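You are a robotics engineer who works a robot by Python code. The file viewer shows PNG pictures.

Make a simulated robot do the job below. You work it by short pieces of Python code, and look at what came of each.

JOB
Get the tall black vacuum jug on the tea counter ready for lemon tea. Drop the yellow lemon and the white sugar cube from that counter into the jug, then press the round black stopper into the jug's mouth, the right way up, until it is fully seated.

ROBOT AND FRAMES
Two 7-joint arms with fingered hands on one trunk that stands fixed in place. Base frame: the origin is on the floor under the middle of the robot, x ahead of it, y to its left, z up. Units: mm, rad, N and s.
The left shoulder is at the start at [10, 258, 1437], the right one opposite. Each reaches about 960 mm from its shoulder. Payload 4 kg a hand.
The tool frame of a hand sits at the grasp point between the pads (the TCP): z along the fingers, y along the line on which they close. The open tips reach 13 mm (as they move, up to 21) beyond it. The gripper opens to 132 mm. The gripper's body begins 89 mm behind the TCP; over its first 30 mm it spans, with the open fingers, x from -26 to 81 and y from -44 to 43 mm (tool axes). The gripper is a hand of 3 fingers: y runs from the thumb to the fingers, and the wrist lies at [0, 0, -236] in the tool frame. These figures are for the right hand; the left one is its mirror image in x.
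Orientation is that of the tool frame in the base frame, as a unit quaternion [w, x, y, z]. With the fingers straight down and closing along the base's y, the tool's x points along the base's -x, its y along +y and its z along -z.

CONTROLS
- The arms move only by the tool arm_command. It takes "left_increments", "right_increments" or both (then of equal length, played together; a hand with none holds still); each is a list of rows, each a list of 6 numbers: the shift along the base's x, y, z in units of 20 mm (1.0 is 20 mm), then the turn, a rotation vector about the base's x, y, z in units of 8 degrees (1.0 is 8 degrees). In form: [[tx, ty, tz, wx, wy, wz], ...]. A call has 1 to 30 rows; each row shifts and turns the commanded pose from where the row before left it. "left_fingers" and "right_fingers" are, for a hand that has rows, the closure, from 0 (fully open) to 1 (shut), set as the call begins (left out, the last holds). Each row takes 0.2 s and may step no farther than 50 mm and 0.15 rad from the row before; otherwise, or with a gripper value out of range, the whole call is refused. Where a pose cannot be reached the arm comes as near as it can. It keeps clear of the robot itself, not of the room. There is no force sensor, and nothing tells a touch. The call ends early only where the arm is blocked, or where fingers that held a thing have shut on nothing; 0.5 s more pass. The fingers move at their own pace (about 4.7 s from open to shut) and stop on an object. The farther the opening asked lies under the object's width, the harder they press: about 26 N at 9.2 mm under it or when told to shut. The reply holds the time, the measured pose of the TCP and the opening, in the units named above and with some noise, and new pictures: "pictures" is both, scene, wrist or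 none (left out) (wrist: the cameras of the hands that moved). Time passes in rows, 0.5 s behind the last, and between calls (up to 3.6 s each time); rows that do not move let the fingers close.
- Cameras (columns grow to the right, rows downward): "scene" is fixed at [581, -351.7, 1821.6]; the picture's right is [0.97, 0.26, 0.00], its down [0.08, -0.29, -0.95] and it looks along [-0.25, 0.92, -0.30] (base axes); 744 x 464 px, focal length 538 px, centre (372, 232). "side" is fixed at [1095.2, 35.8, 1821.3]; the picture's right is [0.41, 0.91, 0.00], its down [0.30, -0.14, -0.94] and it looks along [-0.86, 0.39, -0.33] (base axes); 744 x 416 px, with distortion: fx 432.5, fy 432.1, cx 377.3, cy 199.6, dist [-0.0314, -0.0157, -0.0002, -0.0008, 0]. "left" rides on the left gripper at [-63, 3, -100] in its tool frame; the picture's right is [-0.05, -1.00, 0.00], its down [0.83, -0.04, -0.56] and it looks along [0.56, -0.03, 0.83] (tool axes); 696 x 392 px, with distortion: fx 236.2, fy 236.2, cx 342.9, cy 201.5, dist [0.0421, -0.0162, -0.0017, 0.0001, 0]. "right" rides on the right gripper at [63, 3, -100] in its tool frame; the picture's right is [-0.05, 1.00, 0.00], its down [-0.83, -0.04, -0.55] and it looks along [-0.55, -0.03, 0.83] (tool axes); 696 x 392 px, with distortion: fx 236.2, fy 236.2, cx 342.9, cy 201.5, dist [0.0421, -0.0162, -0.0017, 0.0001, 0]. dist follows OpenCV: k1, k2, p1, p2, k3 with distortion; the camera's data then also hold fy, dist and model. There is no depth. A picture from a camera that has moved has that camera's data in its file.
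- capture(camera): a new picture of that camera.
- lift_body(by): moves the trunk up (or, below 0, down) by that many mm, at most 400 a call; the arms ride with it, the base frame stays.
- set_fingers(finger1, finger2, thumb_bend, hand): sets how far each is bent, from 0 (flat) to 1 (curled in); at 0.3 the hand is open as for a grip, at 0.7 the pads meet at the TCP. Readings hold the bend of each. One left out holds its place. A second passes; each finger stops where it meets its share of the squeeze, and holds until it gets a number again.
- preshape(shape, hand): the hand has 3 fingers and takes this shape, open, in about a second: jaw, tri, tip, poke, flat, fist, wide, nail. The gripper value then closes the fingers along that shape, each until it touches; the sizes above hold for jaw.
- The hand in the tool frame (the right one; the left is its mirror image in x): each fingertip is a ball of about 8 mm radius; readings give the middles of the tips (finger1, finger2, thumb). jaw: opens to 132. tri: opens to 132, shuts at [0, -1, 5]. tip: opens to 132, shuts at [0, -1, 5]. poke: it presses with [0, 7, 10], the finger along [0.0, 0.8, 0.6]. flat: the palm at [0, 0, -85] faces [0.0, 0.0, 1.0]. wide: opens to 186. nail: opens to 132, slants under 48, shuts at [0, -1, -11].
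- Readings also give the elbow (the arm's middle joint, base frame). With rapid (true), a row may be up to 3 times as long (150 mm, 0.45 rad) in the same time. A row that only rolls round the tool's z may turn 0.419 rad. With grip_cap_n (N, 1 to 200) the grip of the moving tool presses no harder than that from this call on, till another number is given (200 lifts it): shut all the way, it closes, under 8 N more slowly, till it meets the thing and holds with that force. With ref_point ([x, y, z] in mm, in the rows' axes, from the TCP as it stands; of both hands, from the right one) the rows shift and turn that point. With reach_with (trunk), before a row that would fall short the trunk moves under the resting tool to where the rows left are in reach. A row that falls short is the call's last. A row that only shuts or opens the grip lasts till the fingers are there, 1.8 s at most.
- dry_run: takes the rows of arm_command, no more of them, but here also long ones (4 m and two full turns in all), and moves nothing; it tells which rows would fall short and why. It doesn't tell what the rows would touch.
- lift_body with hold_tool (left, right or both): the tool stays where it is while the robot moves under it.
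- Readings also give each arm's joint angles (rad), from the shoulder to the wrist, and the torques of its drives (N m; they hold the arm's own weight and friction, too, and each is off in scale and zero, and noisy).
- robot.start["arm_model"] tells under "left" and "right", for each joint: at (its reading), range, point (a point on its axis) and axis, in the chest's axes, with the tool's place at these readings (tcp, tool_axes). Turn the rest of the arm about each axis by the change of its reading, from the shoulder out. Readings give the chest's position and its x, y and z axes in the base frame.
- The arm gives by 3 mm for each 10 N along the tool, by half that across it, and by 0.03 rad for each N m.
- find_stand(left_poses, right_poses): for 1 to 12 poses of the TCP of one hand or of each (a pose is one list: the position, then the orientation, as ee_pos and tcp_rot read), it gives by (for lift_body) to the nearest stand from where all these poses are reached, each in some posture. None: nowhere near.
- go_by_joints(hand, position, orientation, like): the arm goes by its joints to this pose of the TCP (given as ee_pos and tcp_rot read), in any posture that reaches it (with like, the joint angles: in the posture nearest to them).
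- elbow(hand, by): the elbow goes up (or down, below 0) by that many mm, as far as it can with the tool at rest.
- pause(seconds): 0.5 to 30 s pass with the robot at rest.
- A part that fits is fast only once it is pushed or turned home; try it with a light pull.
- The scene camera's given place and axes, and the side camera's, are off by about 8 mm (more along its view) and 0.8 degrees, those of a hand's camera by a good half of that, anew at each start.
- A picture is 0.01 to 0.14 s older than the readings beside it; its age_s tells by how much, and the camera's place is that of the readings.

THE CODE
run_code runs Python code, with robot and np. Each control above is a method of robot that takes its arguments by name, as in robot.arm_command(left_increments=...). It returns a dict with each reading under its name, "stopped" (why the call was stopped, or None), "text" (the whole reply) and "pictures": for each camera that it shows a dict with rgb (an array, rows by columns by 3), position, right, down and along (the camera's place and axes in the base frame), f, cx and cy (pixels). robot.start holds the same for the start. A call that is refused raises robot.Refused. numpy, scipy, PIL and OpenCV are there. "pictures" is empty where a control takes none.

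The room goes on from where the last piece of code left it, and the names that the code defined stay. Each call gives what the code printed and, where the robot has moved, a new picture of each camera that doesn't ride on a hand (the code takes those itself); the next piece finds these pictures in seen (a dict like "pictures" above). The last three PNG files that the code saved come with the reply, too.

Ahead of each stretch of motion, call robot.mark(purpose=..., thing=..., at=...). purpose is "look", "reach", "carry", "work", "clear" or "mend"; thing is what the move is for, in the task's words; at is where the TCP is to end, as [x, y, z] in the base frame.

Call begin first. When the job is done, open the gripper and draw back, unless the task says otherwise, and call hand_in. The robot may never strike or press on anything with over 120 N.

Request:
begin()

```text
The code runs in /workdir/runs/start0.
t: 0.0
left_ee_pos: [315.8, 469.0, 1700.8]
left_tcp_rot: [0.0, 0.0, 1.0, 0.0]
left_opening: 131.8
left_shape: jaw
left_bend: [0.3, 0.3, 0.3]
left_fingertips: [[-12.3, 73.8, 4.8], [11.6, 73.9, 4.5], [-0.3, -75.3, 3.8]]
left_joint angles: [2.838, -0.267, 1.785, 1.295, 0.394, 2.011, -2.745]
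left_joint torques: [12.85, -2.64, -3.33, -7.35, 0.89, 0.01, -0.04]
left_elbow: [115.9, 199.1, 1756.9]
right_ee_pos: [335.6, 50.2, 1702.0]
right_tcp_rot: [0.0, 0.0, 1.0, -0.001]
right_opening: 131.7
right_shape: jaw
right_bend: [0.3, 0.3, 0.3]
right_fingertips: [[11.8, 74.3, 5.3], [-11.8, 73.7, 5.1], [-0.7, -75.3, 4.2]]
right_joint angles: [2.857, -0.087, -2.368, 0.862, -0.15, 2.009, 2.276]
right_joint torques: [11.01, 8.42, 1.46, -6.17, 0.81, -0.04, -0.07]
right_elbow: [125.2, -208.4, 1753.8]
trunk travel left (down, up): [-462.0, 0.0]
chest position: [-29.0, 1.4, 1435.9]
chest axes: [[1.0, 0.0, -0.0016], [0.0, 1.0, -0.0011], [0.0016, 0.0011, 1.0]]
at 0 s; pictures: scene, side
```

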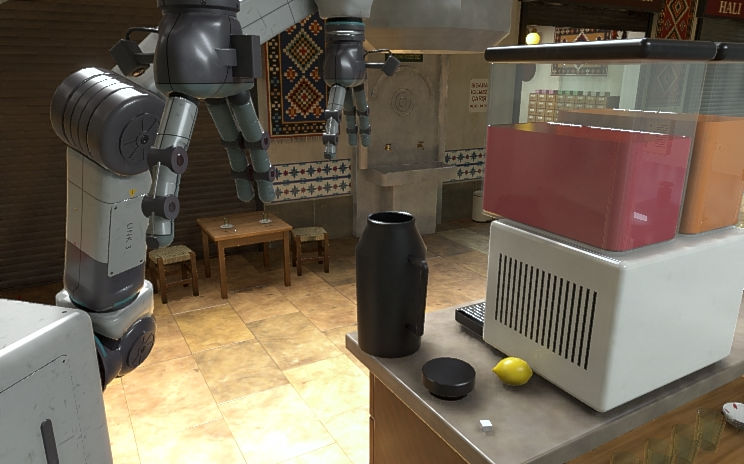

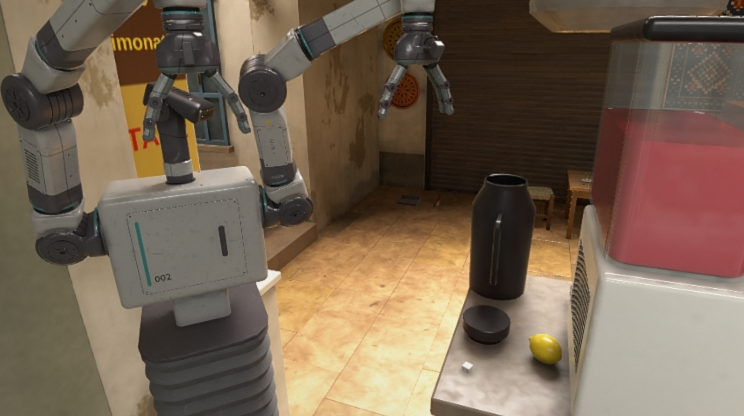

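```python
import numpy as np, cv2, json
from PIL import Image
print(robot.start.keys())
print(json.dumps(robot.start["arm_model"],default=str))
P={}
for c in ["scene","side","left","right"]:
    r=robot.capture(camera=c)
    P[c]=r["pictures"][c]
    print(c,{k:v for k,v in P[c].items() if k!="rgb"})
def up(img,box,s,name):
    x0,y0,x1,y1=box
    im=Image.fromarray(img[y0:y1,x0:x1]).resize(((x1-x0)*s,(y1-y0)*s),Image.BICUBIC); im.save(name)
up(P["left"]["rgb"],(0,0,696,392),2,"l.png")
up(P["right"]["rgb"],(0,0,696,392),2,"r.png")
up(P["scene"]["rgb"],(330,190,570,450),4,"s.png")
```

```text
dict_keys(['stopped', 'text', 't', 'left_ee_pos', 'left_tcp_rot', 'left_opening', 'left_shape', 'left_bend', 'left_fingertips', 'left_joint angles', 'left_joint torques', 'left_elbow', 'right_ee_pos', 'right_tcp_rot', 'right_opening', 'right_shape', 'right_bend', 'right_fingertips', 'right_joint angles', 'right_joint torques', 'right_elbow', 'trunk travel left (down, up)', 'chest position', 'chest axes', 'pictures', 'arm_model'])
{"left": {"at": [2.83721, -0.26721, 1.78582, 1.29521, 0.39375, 2.00992, -2.74558], "range": [[-1.15192, 2.96706], [-0.40143, 2.56563], [-2.56563, 2.56563], [0.03491, 2.51327], [-2.86234, 2.86234], [-2.00713, 2.00713], [-3.00197, 3.00197]], "point": [[37.8, 183.0, 1.1], [37.8, 256.6, 1.2], [67.1, 229.5, 94.9], [144.4, 196.2, 319.5], [192.2, 279.5, 396.8], [340.5, 465.7, 505.0], [340.6, 465.8, 450.0]], "axis": [[0.0, -1.0, -0.0011], [-0.9545, -0.0003, 0.2983], [-0.2877, 0.265, -0.9203], [-0.9157, 0.2054, 0.3454], [-0.3483, -0.8344, -0.4271], [-0.9225, 0.3859, -0.0016], [-0.0023, -0.0014, 1.0]], "slides": [false, false, false, false, false, false, false], "tcp": [341.0, 466.0, 268.7], "tool_axes": [[-1.0, 0.0002, -0.0023], [0.0001, 1.0, 0.0014], [0.0023, 0.0014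, -1.0]]}, "right": {"at": [2.8571, -0.08762, -2.36771, 0.86149, -0.1508, 2.00922, 2.27521], "range": [[-1.15192, 2.96706], [-0.40143, 2.56563], [-2.56563, 2.56563], [0.03491, 2.51327], [-2.86234, 2.86234], [-2.00713, 2.00713], [-3.00197, 3.00197]], "point": [[37.8, -186.3, 0.7], [37.8, -259.8, 0.6], [66.2, -251.0, 98.1], [153.4, -208.5, 317.4], [228.4, -151.0, 396.5], [360.8, 46.7, 504.8], [361.0, 46.8, 449.8]], "axis": [[0.0, -1.0, -0.0011], [0.9602, 0.0003, -0.2792], [0.2781, 0.0864, 0.9567], [-0.6886, 0.7123, 0.1359], [0.6893, 0.5848, 0.4276], [-0.647, 0.7625, 0.0], [0.0027, 0.0023, -1.0]], "slides": [false, false, false, false, false, false, false], "tcp": [361.5, 47.3, 268.4], "tool_axes": [[-1.0, 0.0007, -0.0027], [0.0007, 1.0, 0.0023], [0.0027, 0.0023, -1.0]]}}
scene {'position': array([ 581. , -351.7, 1821.6]), 'right': array([0.9661, 0.2582, 0.    ]), 'down': array([ 0.0772, -0.2888, -0.9543]), 'along': array([-0.2464,  0.9219, -0.299 ]), 'f': 537.9, 'cx': 372.0, 'cy': 232.0, 'age_s': 0.063}
side {'position': array([1095.2,   35.8, 1821.3]), 'right': array([0.4141, 0.9102, 0.    ]), 'down': array([ 0.3035, -0.1381, -0.9428]), 'along': array([-0.8581,  0.3904, -0.3334]), 'f': 432.5, 'cx': 377.3, 'cy': 199.6, 'fy': 432.1, 'dist': array([-0.0314, -0.0157, -0.0002, -0.0008,  0.    ]), 'model': 'radial', 'age_s': 0.112}
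left {'position': array([ 379.3,  472.8, 1802.5]), 'right': array([ 5.230e-02, -9.987e-01,  5.000e-04]), 'down': array([-0.8311, -0.0432,  0.5545]), 'along': array([-0.5537, -0.0295, -0.8322]), 'f': 236.2, 'cx': 342.9, 'cy': 201.5, 'fy': 236.2, 'dist': array([ 0.0421, -0.0162, -0.0017,  0.0001,  0.    ]), 'model': 'radial', 'age_s': 0.036}
right {'position': array([ 273.9,   54.4, 1802.8]), 'right': array([ 5.350e-02,  9.986e-01, -5.000e-04]), 'down': array([ 0.8306, -0.0441,  0.555 ]), 'along': array([ 0.5542, -0.0301, -0.8319]), 'f': 236.2, 'cx': 342.9, 'cy': 201.5, 'fy': 236.2, 'dist': array([ 0.0421, -0.0162, -0.0017,  0.0001,  0.    ]), 'model': 'radial', 'age_s': 0.019}
at 0 s; pictures: l.png, r.png, s.png
```

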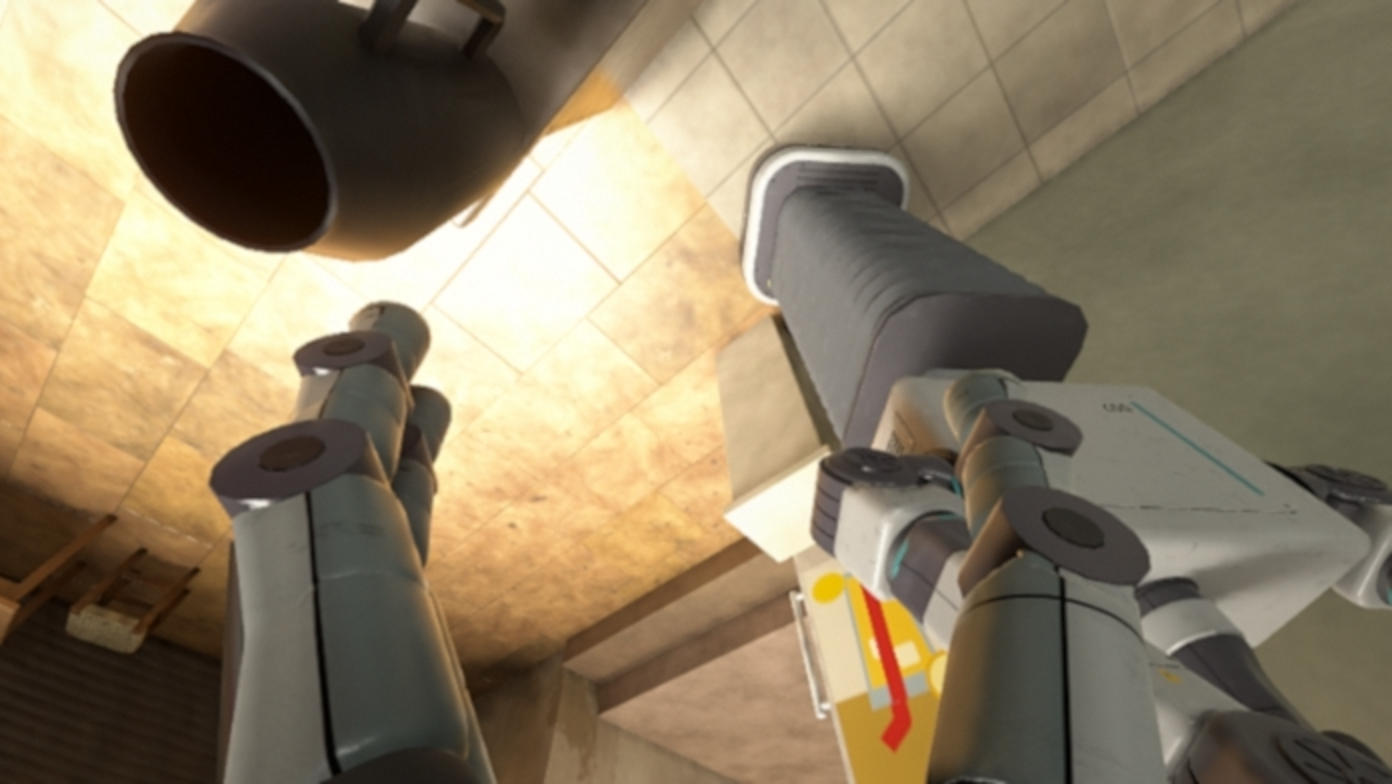

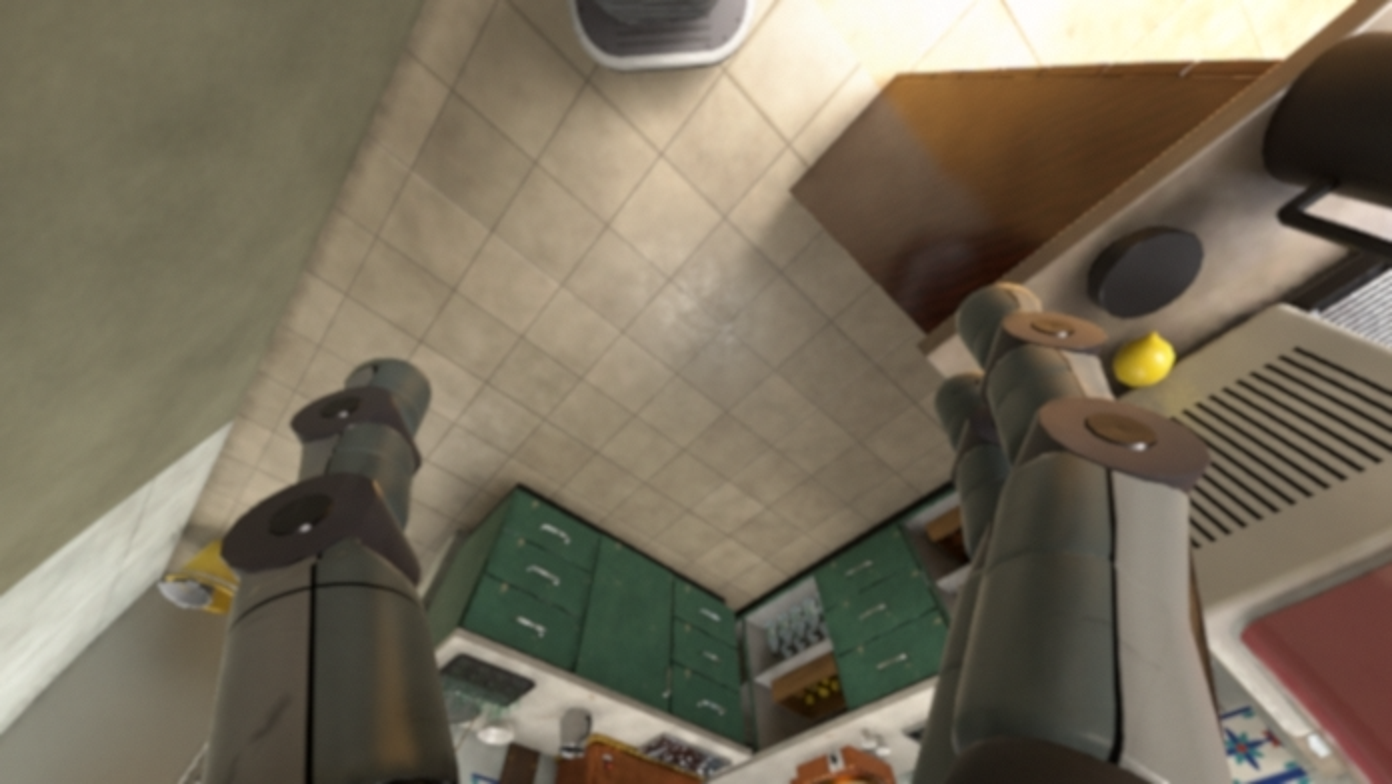

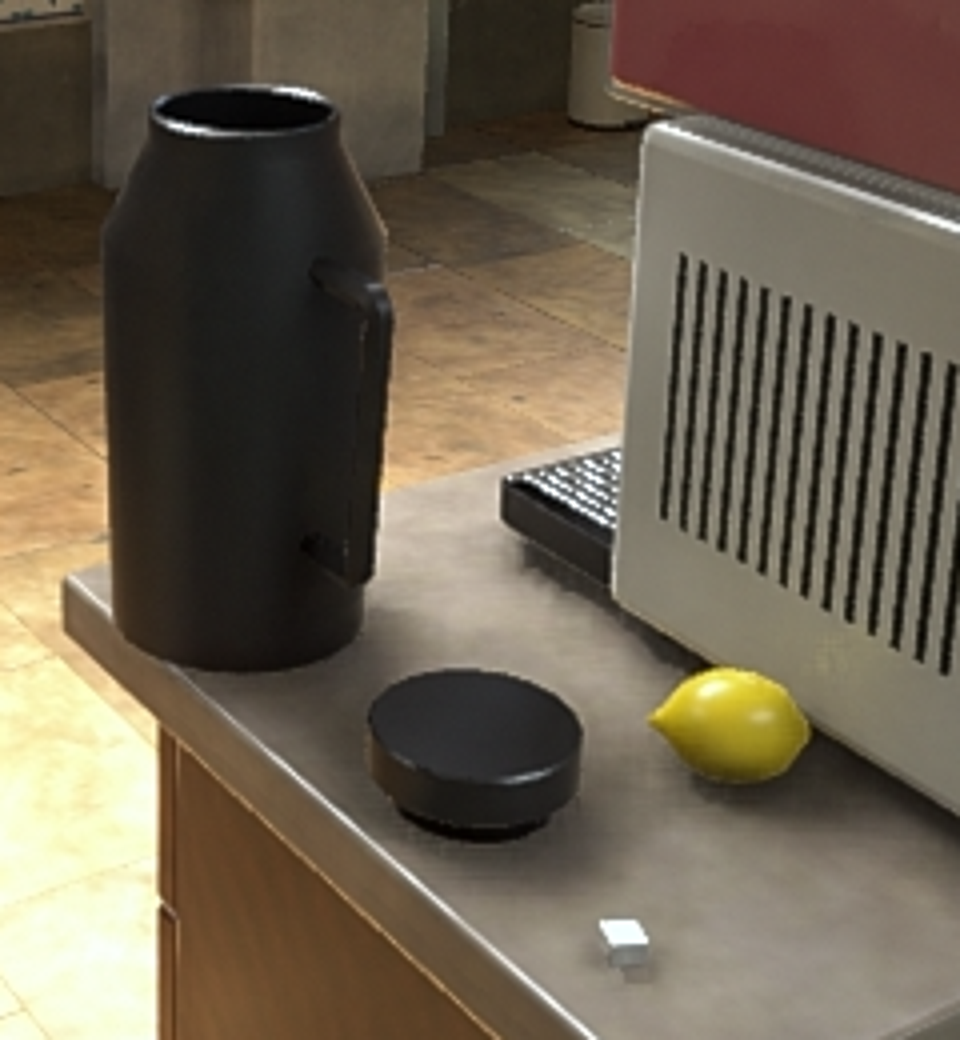

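```python
up(P["side"]["rgb"],(420,160,620,416),4,"d.png")
up(P["scene"]["rgb"],(0,0,744,464),2,"s.png")
up(P["side"]["rgb"],(0,0,744,416),2,"d2.png")
```

```text
at 0 s; pictures: d.png, s.png, d2.png
```

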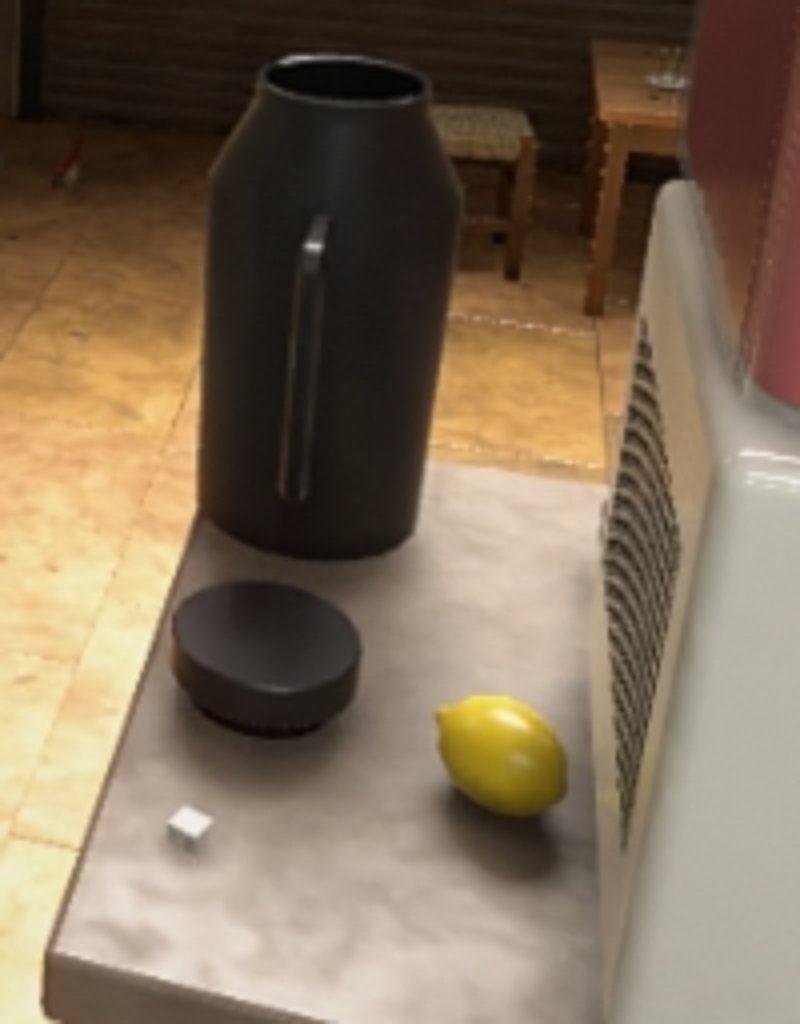

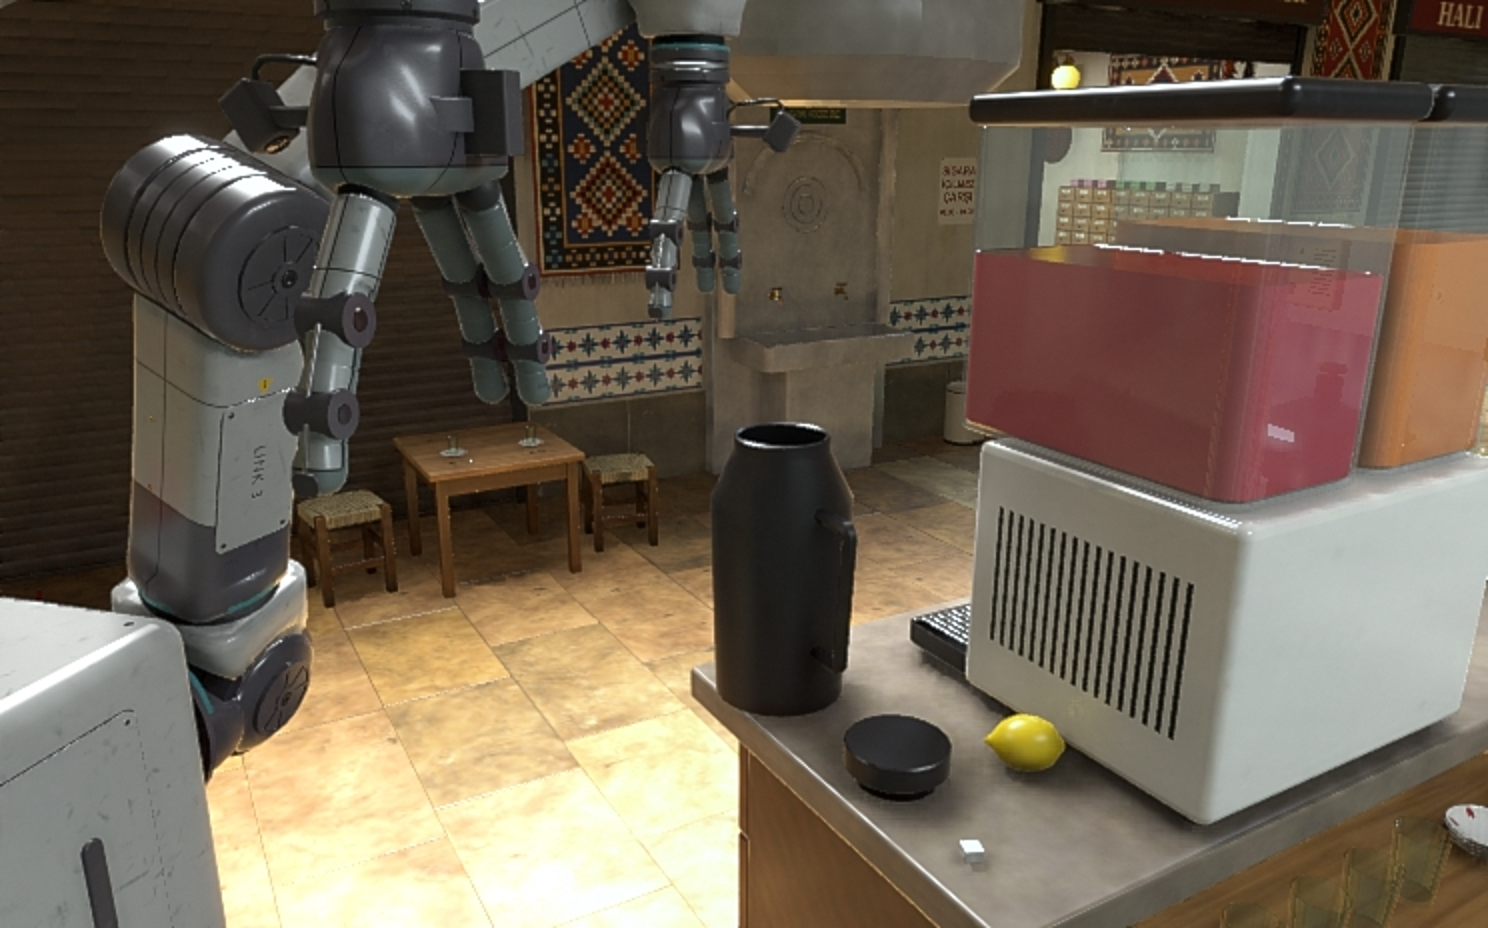

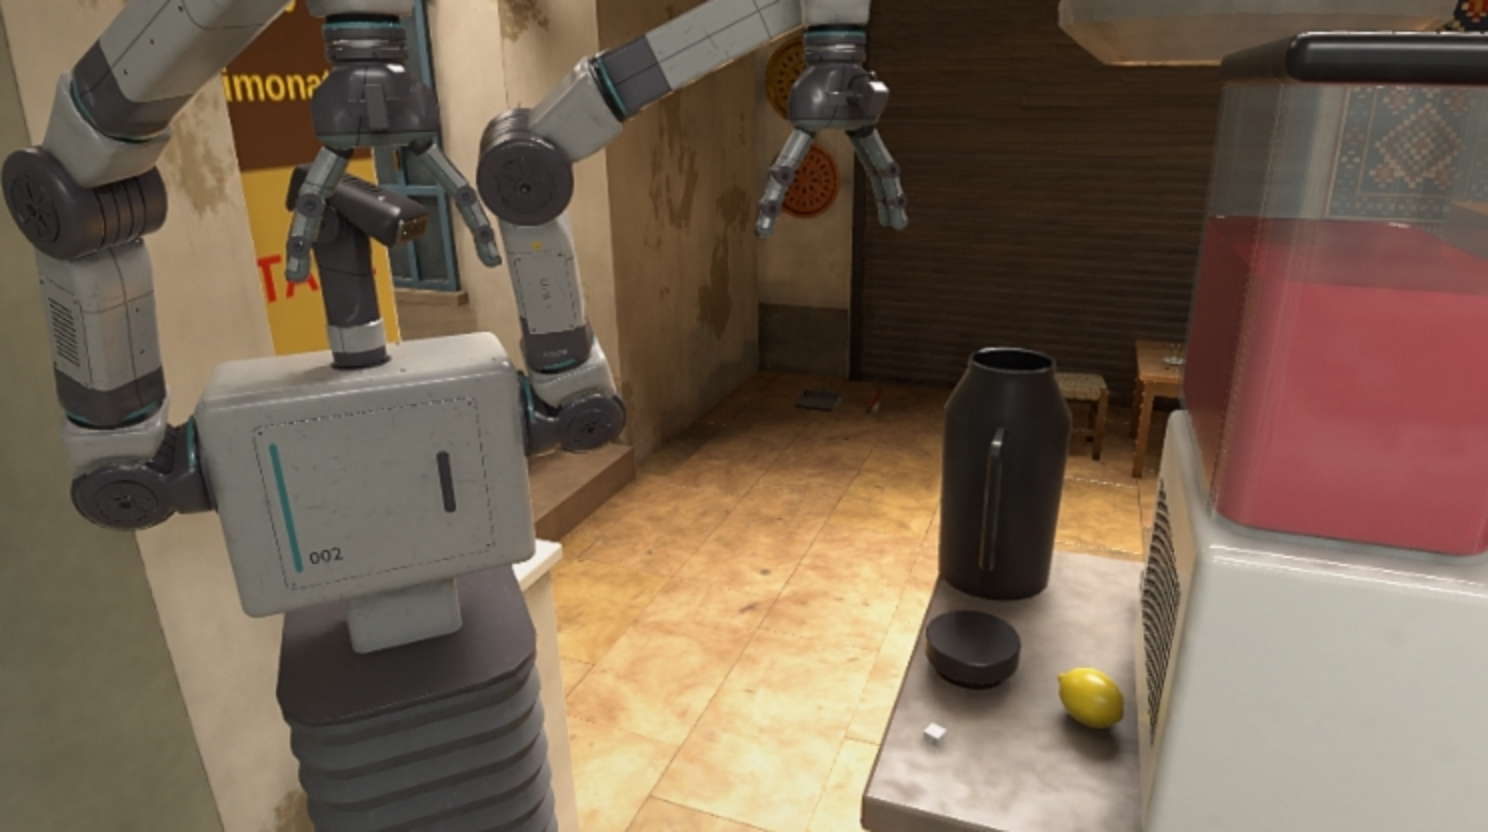

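```python
from scipy.spatial.transform import Rotation as Rot
from scipy.optimize import least_squares
def Kd(c):
    K=np.array([[c['f'],0,c['cx']],[0,c.get('fy',c['f']),c['cy']],[0,0,1.]]); return K,np.array(c.get('dist',np.zeros(5)),float)
def Rc(c):
    M=np.array([c['right'],c['down'],c['along']],float); u,s,vt=np.linalg.svd(M); return u@vt
def ray(c,uv):
    K,d=Kd(c)
    n=cv2.undistortPointsIter(np.array([[uv]],float),K,d,None,None,(3,100,1e-9))[0,0]
    v=Rc(c).T@np.array([n[0],n[1],1.]); return np.array(c['position'],float),v/np.linalg.norm(v)
def proj(c,X):
    K,d=Kd(c); X=np.atleast_2d(np.array(X,float)); Xc=(X-c['position'])@Rc(c).T
    return cv2.projectPoints(Xc,np.zeros(3),np.zeros(3),K,d)[0][:,0]
def tri(obs):
    A=np.zeros((3,3));b=np.zeros(3);rs=[]
    for c,uv in obs:
        o,v=ray(c,uv);M=np.eye(3)-np.outer(v,v);A+=M;b+=M@o;rs.append((o,M))
    X=np.linalg.solve(A,b); return X.round(1),[round(float(np.linalg.norm(M@(X-o))),1) for o,M in rs]
def onz(c,uv,z):
    o,v=ray(c,uv); return (o+v*(z-o[2])/v[2]).round(1)
S,D,L,R_=P['scene'],P['side'],P['left'],P['right']
s4=lambda x,y:(330+x/4-.5+.125,190+y/4-.5+.125)
d4=lambda x,y:(420+x/4-.375,160+y/4-.375)
h=lambda x,y:(x/2-.25,y/2-.25)
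print('mouth',tri([(S,s4(245,111)),(D,d4(345,79))]),tri([(S,s4(245,111)),(D,d4(345,79)),(L,h(226,142))]))
print('stopper top',tri([(S,s4(475,724)),(D,d4(266,634))]),tri([(S,s4(475,724)),(D,d4(266,634)),(R_,h(1151,273))]))
print('lemon',tri([(S,s4(735,725)),(D,d4(504,755))]),tri([(S,s4(735,725)),(D,d4(504,755)),(R_,h(1143,362))]))
print('lemon tip',tri([(S,s4(649,719)),(D,d4(436,712))]))
print('sugar',tri([(S,s4(624,941)),(D,d4(189,827))]))
print('counter corner near',tri([(S,h(1010,950)),(D,d4(48,948))]))
print('disp bottom corner far',tri([(S,s4(614,598)),(D,d4(590,650))]))
print('disp top corner far',tri([(S,s4(655,125)),(D,d4(670,185))]))
print('disp top corner near',tri([(S,h(1243,530)),(D,h(1208,552))]))
print('disp lid corner near',tri([(S,h(1292,88)),(D,h(1300,42))]))
print('disp lid corner far',tri([(S,h(972,100)),(D,h(1222,62))]))
for nm,c,uv in [('rthumb',S,h(305,485)),('rthumb',D,h(297,270)),('lthumb',S,h(658,310)),('lthumb',D,h(763,230))]:
    print(nm,uv)
st=robot.start
def Rq(q): return Rot.from_quat([q[1],q[2],q[3],q[0]]).as_matrix()
for hd in ['right','left']:
    T=np.array(st[hd+'_ee_pos'])+np.array(st[hd+'_fingertips'])@Rq(st[hd+'_tcp_rot']).T
    print(hd,T,proj(S,T)*2,proj(D,T)*2)
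```

```text
mouth (array([ 337.2,  711.7, 1520.5]), [7.9, 7.9]) (array([ 339.4,  708.1, 1521.3]), [7.5, 8.5, 1.2])
stopper top (array([ 485.6,  564.1, 1269.2]), [10.8, 10.8]) (array([ 484. ,  566.2, 1267.6]), [11.0, 10.6, 1.0])
lemon (array([ 606. ,  615.9, 1258.2]), [12.0, 12.0]) (array([ 605.1,  618.9, 1257.4]), [13.1, 11.0, 2.3])
lemon tip (array([ 565.3,  610.1, 1258.1]), [11.6, 11.6])
sugar (array([ 563.1,  461.6, 1238. ]), [11.9, 11.9])
counter corner near (array([ 597.3,  361.5, 1231. ]), [14.8, 14.8])
disp bottom corner far (array([ 541.3,  747.4, 1243.6]), [7.1, 7.1])
disp top corner far (array([ 546.6,  738.7, 1520.7]), [7.6, 7.6])
disp top corner near (array([ 755.8,  528.6, 1522. ]), [7.1, 7.1])
disp lid corner near (array([ 748.9,  535.5, 1851. ]), [2.5, 2.5])
disp lid corner far (array([ 509.6,  773.6, 1850.5]), [3.4, 3.4])
rthumb (152.25, 242.25)
rthumb (148.25, 134.75)
lthumb (328.75, 154.75)
lthumb (381.25, 114.75)
right [[ 323.8         124.48925141 1696.55141075]
 [ 347.4         123.88965261 1696.75261035]
 [ 336.3         -25.10824939 1697.95060825]] [[493.8164452  388.13808637]
 [536.47892863 390.86084011]
 [333.29645327 476.89661431]] [[475.87803273 249.04569341]
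 [478.94216717 253.18989494]
 [281.38556272 264.15008029]]
left [[ 328.1  542.8 1696. ]
 [ 304.2  542.9 1696.3]
 [ 316.1  393.7 1697. ]] [[728.45396929 280.11720861]
 [701.88432243 278.78374459]
 [657.56197076 304.83249395]] [[892.75493467 221.87812181]
 [880.48131831 218.71749349]
 [757.75766103 227.84849685]]
at 0 s; pictures: none, as the robot has not moved
```

```python
def cap(c,n=8):
    ims=[];
    for i in range(n):
        p=robot.capture(camera=c)["pictures"][c]; ims.append(p)
    q=dict(ims[-1]); q['rgb']=np.mean([i['rgb'] for i in ims],0).round().astype(np.uint8)
    for k in ['position','right','down','along']: q[k]=np.mean([i[k] for i in ims],0)
    return q
P={c:cap(c) for c in ["scene","side","left","right"]}
S,D,L,R_=P['scene'],P['side'],P['left'],P['right']
print(L['position'],R_['position'])
def crop(img,box,s,gamma=1.0,pts=None,step=10,lines=None):
    x0,y0,x1,y1=box
    im=cv2.resize(img[y0:y1,x0:x1],None,fx=s,fy=s,interpolation=cv2.INTER_CUBIC)
    im=(255*(im/255.)**gamma).astype(np.uint8).copy()
    f=lambda u,v:(int(round((u-x0+.5)*s-.5)),int(round((v-y0+.5)*s-.5)))
    if step:
        for u in range((x0//step+1)*step,x1,step):
            a=f(u,y0)[0]; cv2.line(im,(a,0),(a,8),(0,255,0),1); cv2.putText(im,str(u),(a-12,20),0,.38,(0,255,0),1)
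            for v in range((y0//step+1)*step,y1,step): cv2.circle(im,f(u,v),1,(0,255,0),-1)
        for v in range((y0//step+1)*step,y1,step):
            a=f(x0,v)[1]; cv2.line(im,(0,a),(8,a),(0,255,0),1); cv2.putText(im,str(v),(10,a+4),0,.38,(0,255,0),1)
    if pts is not None:
        for u,v in pts:
            if abs(u)<5000 and abs(v)<5000: cv2.circle(im,f(u,v),2,(255,0,0),-1)
    return im
def save(n,*ims):
    H=max(i.shape[0] for i in ims)
    Image.fromarray(np.hstack([np.pad(i,((0,H-i.shape[0]),(0,4),(0,0))) for i in ims])).save(n)
save('a.png',crop(S['rgb'],(135,160,285,260),6,.7),crop(S['rgb'],(315,100,380,170),8,.7))
save('b.png',crop(D['rgb'],(135,90,260,150),7,.7),crop(D['rgb'],(370,70,460,130),7,.7))
save('c.png',crop(L['rgb'],(40,0,280,200),5,.6))
```

```text
[ 379.3  472.8 1802.5] [ 273.9   54.4 1802.8]
at 0 s; pictures: a.png, b.png, c.png
```

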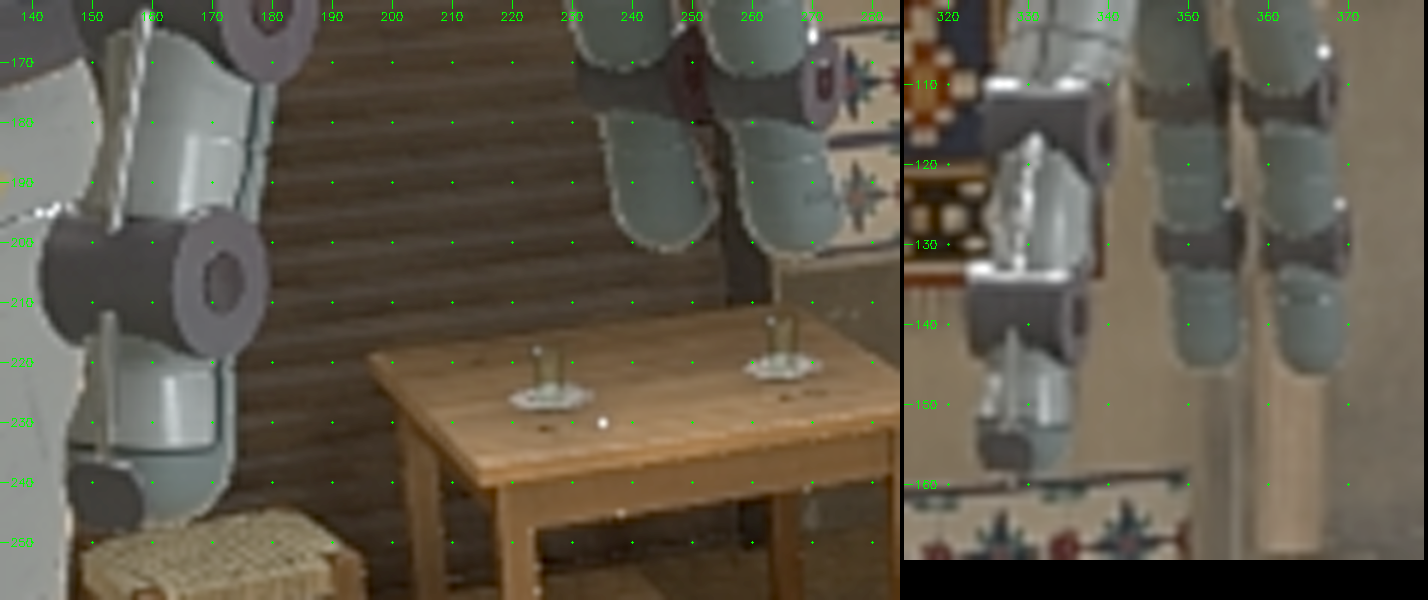

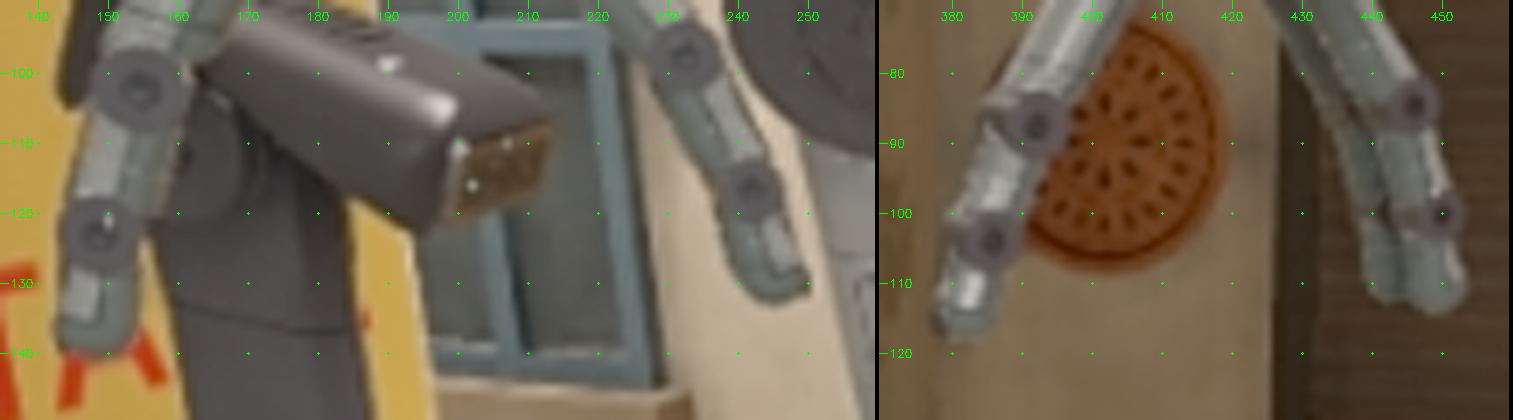

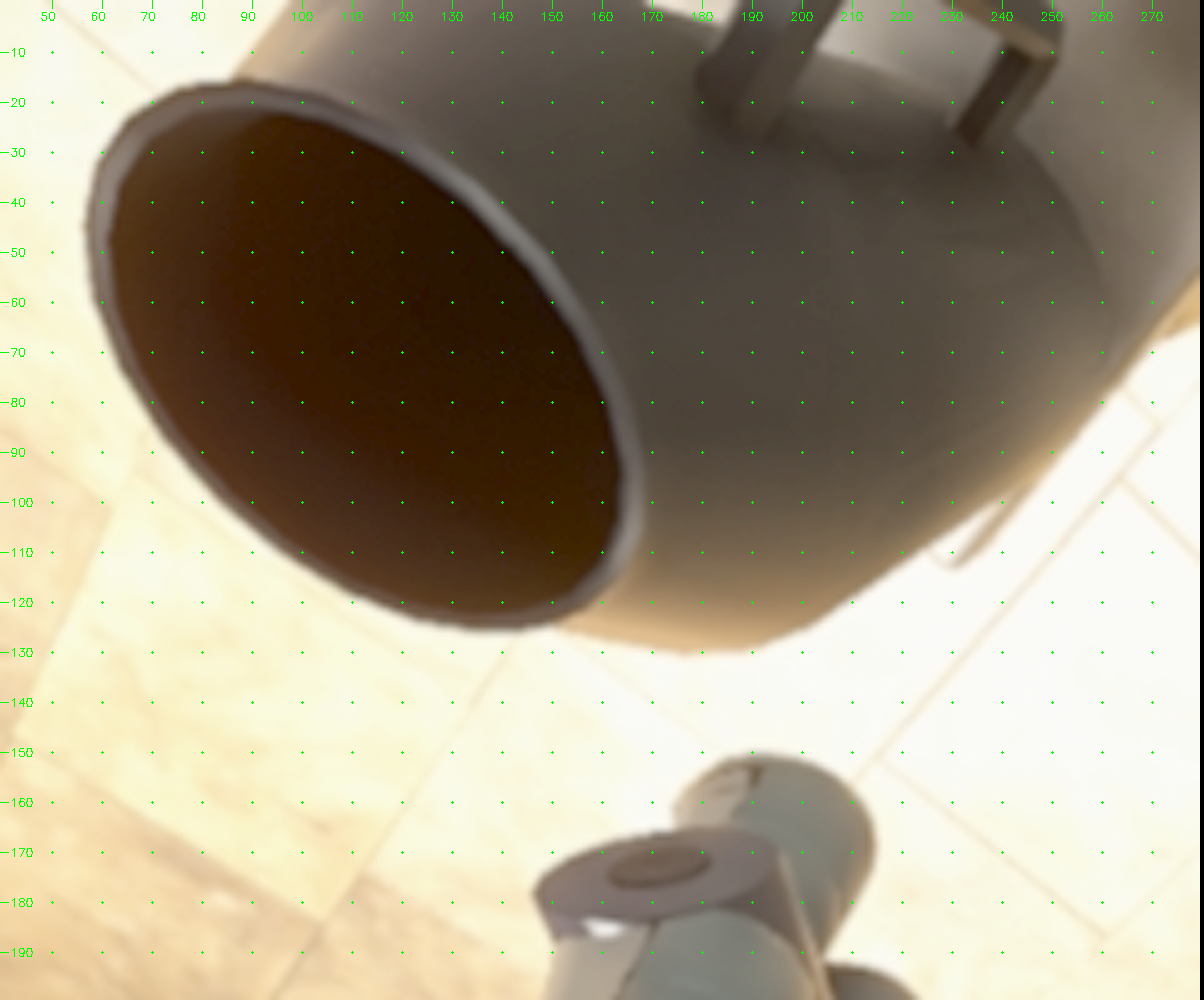

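```python
tips={hd:np.array(st[hd+'_ee_pos'])+np.array(st[hd+'_fingertips'])@Rq(st[hd+'_tcp_rot']).T for hd in ['left','right']}
def sph(c,X,r,n=40):
    v=X-c['position']; d=np.linalg.norm(v); v=v/d; a=np.cross(v,[.3,.5,.8]); a/=np.linalg.norm(a); b=np.cross(v,a)
    t=np.linspace(0,2*np.pi,n,endpoint=False); rr=r/np.sqrt(1-(r/d)**2)
    return proj(c,X+rr*(np.outer(np.cos(t),a)+np.outer(np.sin(t),b)))
pl=np.vstack([sph(L,x,r) for x,r in zip(tips['left'],[8,8,9])]); pr=np.vstack([sph(R_,x,r) for x,r in zip(tips['right'],[8,8,9])])
save('a.png',crop(L['rgb'],(160,135,240,235),8,.7,pl),crop(L['rgb'],(455,165,535,235),8,.7,pl))
save('b.png',crop(R_['rgb'],(160,160,240,235),6,.7,pr),crop(R_['rgb'],(450,100,620,235),6,.7,pr))
save('c.png',crop(S['rgb'],(410,345,545,445),6,.6),crop(D['rgb'],(450,295,575,385),6,.6))
```

```text
at 0 s; pictures: a.png, b.png, c.png
```

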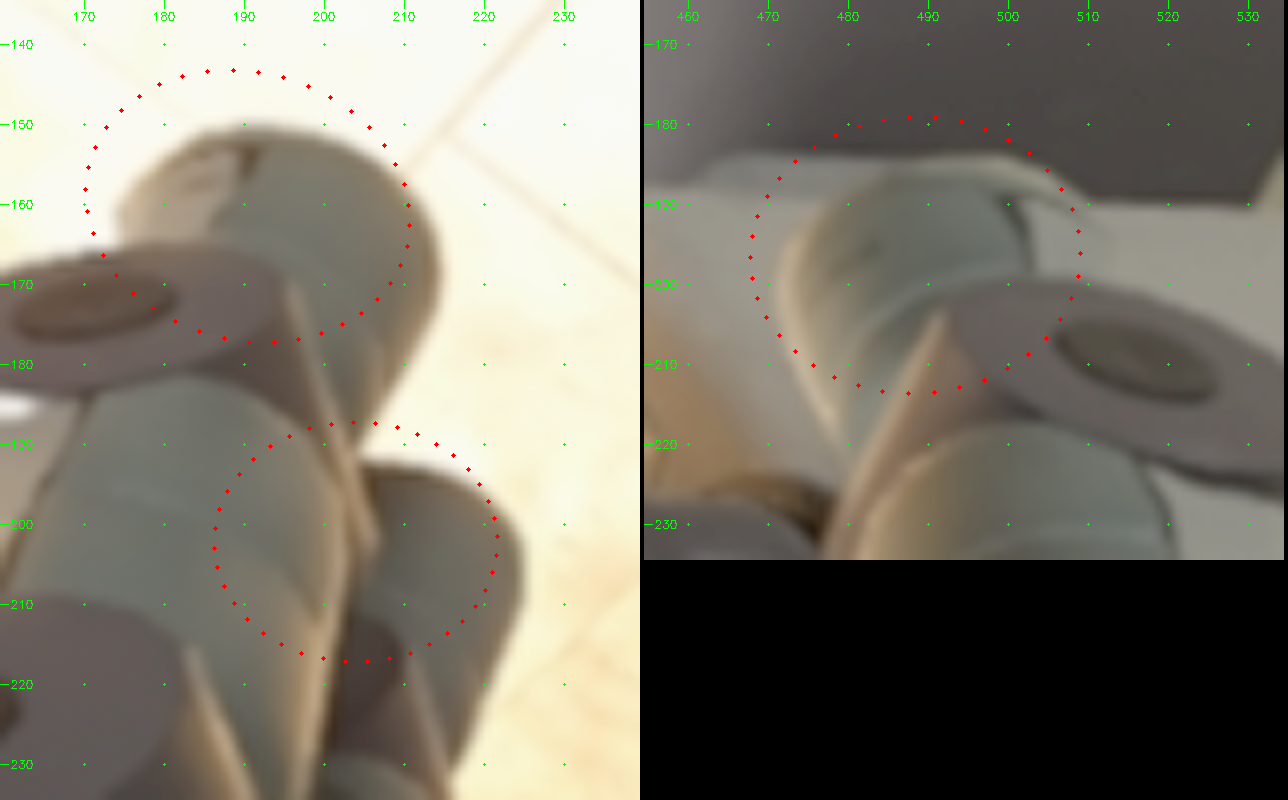

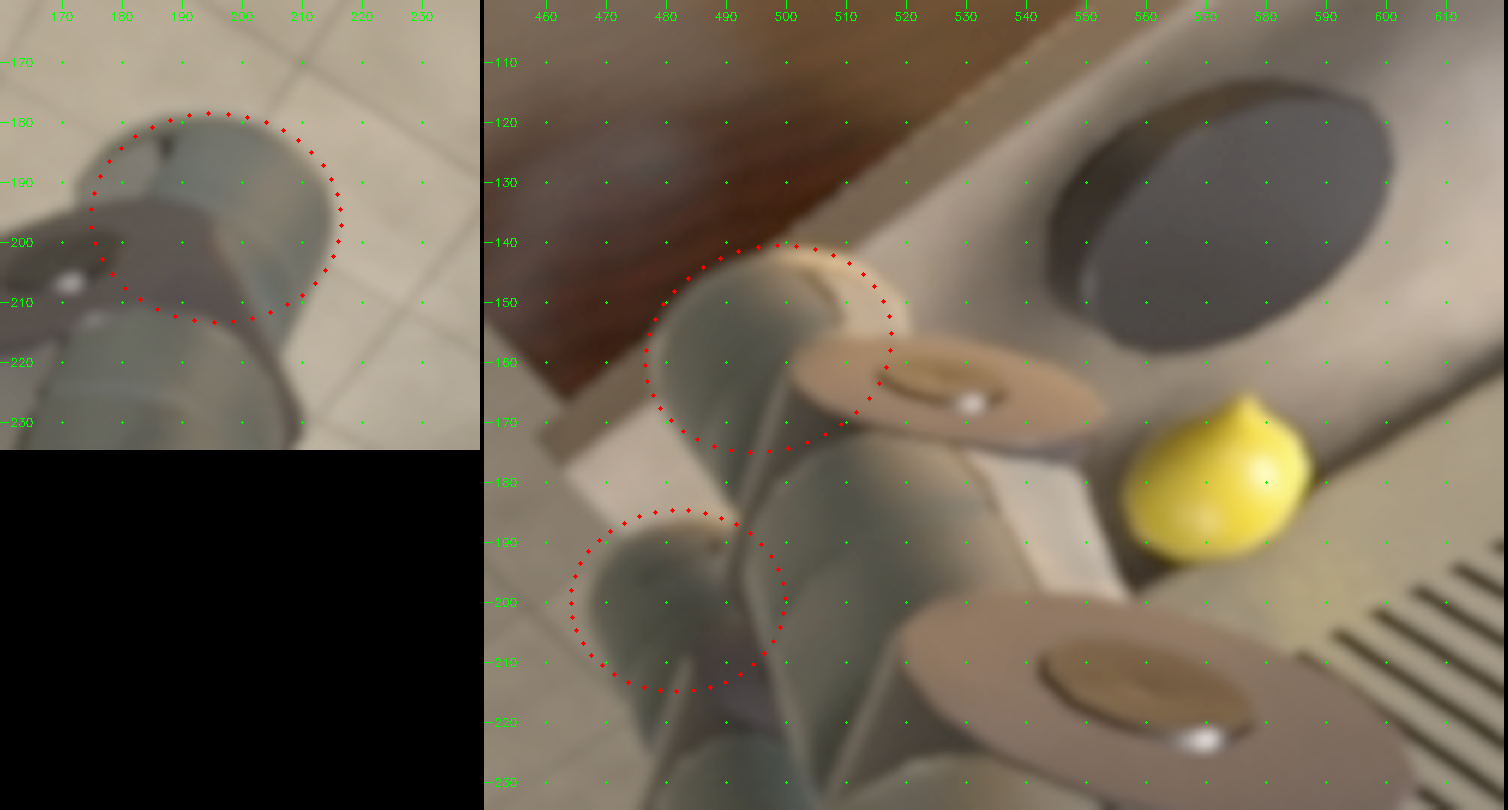

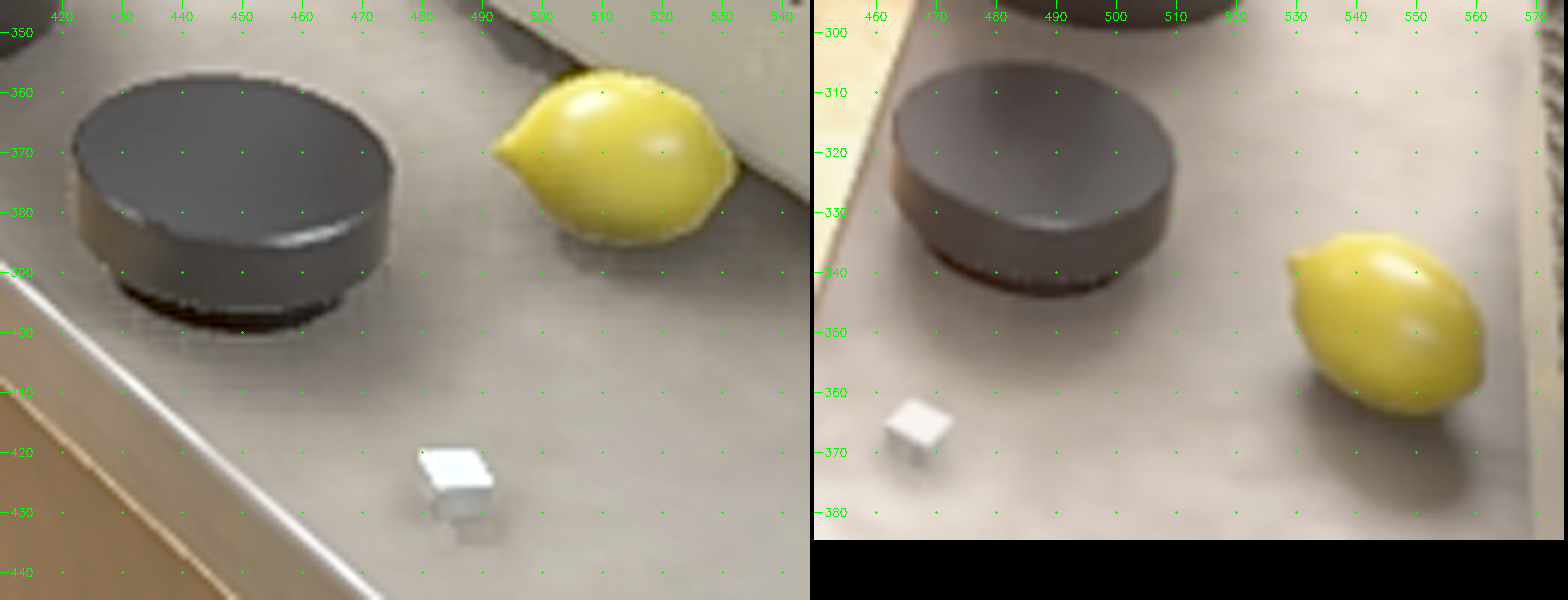

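```python
def corr(c,p):
    R=Rc(c); q=dict(c); q['position']=np.array(c['position'])+R.T@p[:3]
    R2=Rot.from_rotvec(np.radians(p[3:])).as_matrix().T@R
    q['right'],q['down'],q['along']=R2; return q
def rays(c,uvs):
    K,d=Kd(c)
    n=cv2.undistortPointsIter(np.array(uvs,float).reshape(-1,1,2),K,d,None,None,(3,50,1e-9))[:,0]
    v=np.c_[n,np.ones(len(n))]@Rc(c); return v/np.linalg.norm(v,axis=1)[:,None]
def circ(C,r,n=72):
    t=np.linspace(0,2*np.pi,n,endpoint=False); return np.array(C)+r*np.c_[np.cos(t),np.sin(t),0*t]
def circ_res(c,C,r,uvs):
    pp=proj(c,circ(C,r,360)); uvs=np.array(uvs,float)
    i=np.argmin(((uvs[:,None]-pp[None])**2).sum(2),1)
    t=pp[(i+1)%360]-pp[i-1]; t/=np.linalg.norm(t,axis=1)[:,None]
    e=uvs-pp[i]; return e[:,0]*t[:,1]-e[:,1]*t[:,0]
V={'S':('scene',S),'D':('side',D),'L0':('left',L),'R0':('right',R_)}
known=[]
for v,hd,uvs,sg in [('S','right',[(245.8,193.2),(267.2,194),(161.5,236.5)],[.7,.7,1.5]),('S','left',[(365.3,142),(352.2,141.2),(329.8,153.2)],[.6,.6,1]),
                 ('D','right',[None,(245.3,128.2),(148,135)],[1,.8,.8]),('D','left',[(449,110.3),(442.5,109),(382,113.8)],[.7,.7,.7])]:
    for X,uv,s in zip(tips[hd],uvs,sg):
        if uv: known.append((v,X,uv,s))
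for X,o in zip(tips['left'],[(4,7),(3.3,5.5),(3.5,6.5)]): known.append(('L0',X,proj(L,X)[0]+o,1.2))
for X,o in zip(tips['right'],[(1.5,.5),(3,1.5),(-1.5,0)]): known.append(('R0',X,proj(R_,X)[0]+o,1.5))
pts={'sugtop':[('S',(485.6,422.6),.5),('D',(467,365.2),.5)],
 'lemtip':[('S',(492,369.7),.7),('D',(528.7,337.8),.8),('R0',(577.3,165.7),.8)],
 'lem':[('S',(513.7,371),1),('D',(545.3,348.7),1),('R0',(571.6,181),1)],
 'ccorner':[('D',d4(48,948),1),('R0',(463,178),1)]}
l5=lambda x,y:(40+(x+.5)/5-.5,(y+.5)/5-.5)
s6=lambda x,y:(410+(x+.5)/6-.5,345+(y+.5)/6-.5)
d6=lambda x,y:(450+(x-814+.5)/6-.5,295+(y+.5)/6-.5)
r6=lambda x,y:(450+(x-484+.5)/6-.5,100+(y+.5)/6-.5)
circs={'rim':[('L0',[l5(*p) for p in [(85,225),(100,155),(150,100),(240,80),(330,97),(420,143),(520,225),(590,320),(635,420),(645,500),(625,575),(570,617),(490,632),(400,617),(300,568),(200,487),(130,385),(95,295)]],1),
   ('S',[s4(*p) for p in [(150,112),(340,112),(245,85),(245,138)]],.6),('D',[d4(*p) for p in [(260,77),(432,87),(340,55),(350,106)]],.6)],
 'stop':[('S',[s6(*p) for p in [(72,150),(120,95),(210,73),(320,97),(393,175),(350,230),(270,246),(140,218)]],.6),
   ('D',[d6(*p) for p in [(893,125),(940,75),(1010,61),(1110,88),(1175,165),(1130,215),(1050,226),(940,190)]],.6),
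   ('R0',[r6(*p) for p in [(1393,160),(1360,105),(1290,97),(1180,135),(1100,220),(1082,285),(1160,350),(1270,315),(1360,235)]],.8)]}
init={'sugtop':[563,462,1242],'lemtip':[565,610,1258],'lem':[606,616,1258],'ccorner':[597,361,1231],'rim':[338,710,1521,46],'stop':[485,565,1268,53]}
cams=['scene','side','left','right']
prior={'scene':[6,6,10,.6,.6,.6],'side':[6,6,10,.6,.6,.6],'left':[3,3,4,.35,.35,.35],'right':[3,3,4,.35,.35,.35]}
CP={c:np.zeros(6) for c in cams}
extra=[]
def solve(verbose=True):
    names=list(pts)+list(circs)+[n for n in init if n.startswith('x_')]
    x0=np.concatenate([CP[c] for c in cams]+[np.array(init[n],float) for n in names])
    def unpack(x):
        cp={c:x[6*i:6*i+6] for i,c in enumerate(cams)}; k=24; o={}
        for n in names: m=len(init[n]); o[n]=x[k:k+m]; k+=m
        return cp,o
    def res(x,show=False):
        cp,o=unpack(x); CV={k:corr(c,cp[n]) for k,(n,c) in V.items()}; r=[]
        def add(nm,e,s):
            r.append(np.ravel(e)/s)
            if show: print('  ',nm,np.round(np.ravel(e),1) if np.size(e)<5 else ('rms',round(float(np.sqrt(np.mean(np.square(e)))),2)))
        for c in cams: r.append(cp[c]/prior[c])
        for v,X,uv,s in known: add(v,proj(CV[v],X)[0]-uv,s)
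        for n,ob in pts.items():
            for v,uv,s in ob: add(n+v,proj(CV[v],o[n])[0]-uv,s)
        for n,ob in circs.items():
            for v,uv,s in ob: add(n+v,circ_res(CV[v],o[n][:3],o[n][3],uv),s)
        for f in extra: f(CV,o,add)
        return np.concatenate(r)
    sol=least_squares(res,x0,diff_step=None,x_scale=1.0,jac='2-point',loss='soft_l1',f_scale=2)
    cp,o=unpack(sol.x); sd=np.sqrt(np.diag(np.linalg.pinv(sol.jac.T@sol.jac))); cs,os_=unpack(sd)
    if verbose: res(sol.x,True)
    for c in cams: CP[c]=cp[c]; print(c,cp[c].round(2),cs[c].round(2))
    for n in names: init[n]=o[n]; print(n,o[n].round(1),os_[n].round(1))
np.set_printoptions(suppress=True,linewidth=160)
solve()
```

```text
S [-0.2 -0.1]
   S [0.3 0.5]
   S [-0.3 -0.5]
   S [0.2 0. ]
   S [-0.1  0.1]
   S [-0.2  0.3]
   D [-0.2  0.1]
   D [ 0.4 -0.1]
   D [-0.2 -0.3]
   D [ 0.2 -0.5]
   D [0. 0.]
   L0 [-0.2 -0.5]
   L0 [0.  0.4]
   L0 [ 0.1 -0.2]
   R0 [ 0.7 -0.4]
   R0 [-1.1 -0.9]
   R0 [0.1 1. ]
   sugtopS [0.  0.1]
   sugtopD [ 0.1 -0.2]
   lemtipS [-0.3 -0.4]
   lemtipD [ 0.6 -0.1]
   lemtipR0 [-1.  -0.2]
   lemS [-0.  -0.5]
   lemD [ 0.5 -0.3]
   lemR0 [-1.  -0.6]
   ccornerD [-0.3  0.2]
   ccornerR0 [0.5 0.1]
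   rimL0 ('rms', 0.33)
   rimS [ 0.3  0.6 -0.  -0.6]
   rimD [ 0.4  0.2 -0.3 -0.1]
   stopS ('rms', 0.38)
   stopD ('rms', 0.27)
   stopR0 ('rms', 0.52)
scene [-2.14  6.36 15.24  0.75  0.02 -0.23] [2.03 1.56 2.97 0.11 0.15 0.28]
side [ -3.05  -2.97 -10.57  -0.33  -0.33   0.56] [4.56 4.33 2.37 0.29 0.28 0.18]
left [-2.29 -3.41  0.09 -0.09  0.17 -0.06] [0.82 0.71 0.59 0.28 0.25 0.21]
right [ 0.25 -0.7   1.4  -0.13 -0.14  0.09] [0.67 0.76 0.73 0.29 0.16 0.22]
sugtop [ 561.7  456.1 1247. ] [2.5 3.2 3.1]
lemtip [ 562.8  608.1 1260.6] [2.4 3.8 3.2]
lem [ 603.9  612.8 1261.7] [2.5 4.2 3.5]
ccorner [ 594.1  357.4 1238.3] [2.8 3.  3.7]
rim [ 336.8  705.6 1523.2   50.1] [1.1 1.9 1.4 0.4]
stop [ 485.3  556.5 1275.    49.1] [2.2 3.  2.5 0.4]
at 0 s; pictures: none, as the robot has not moved
```

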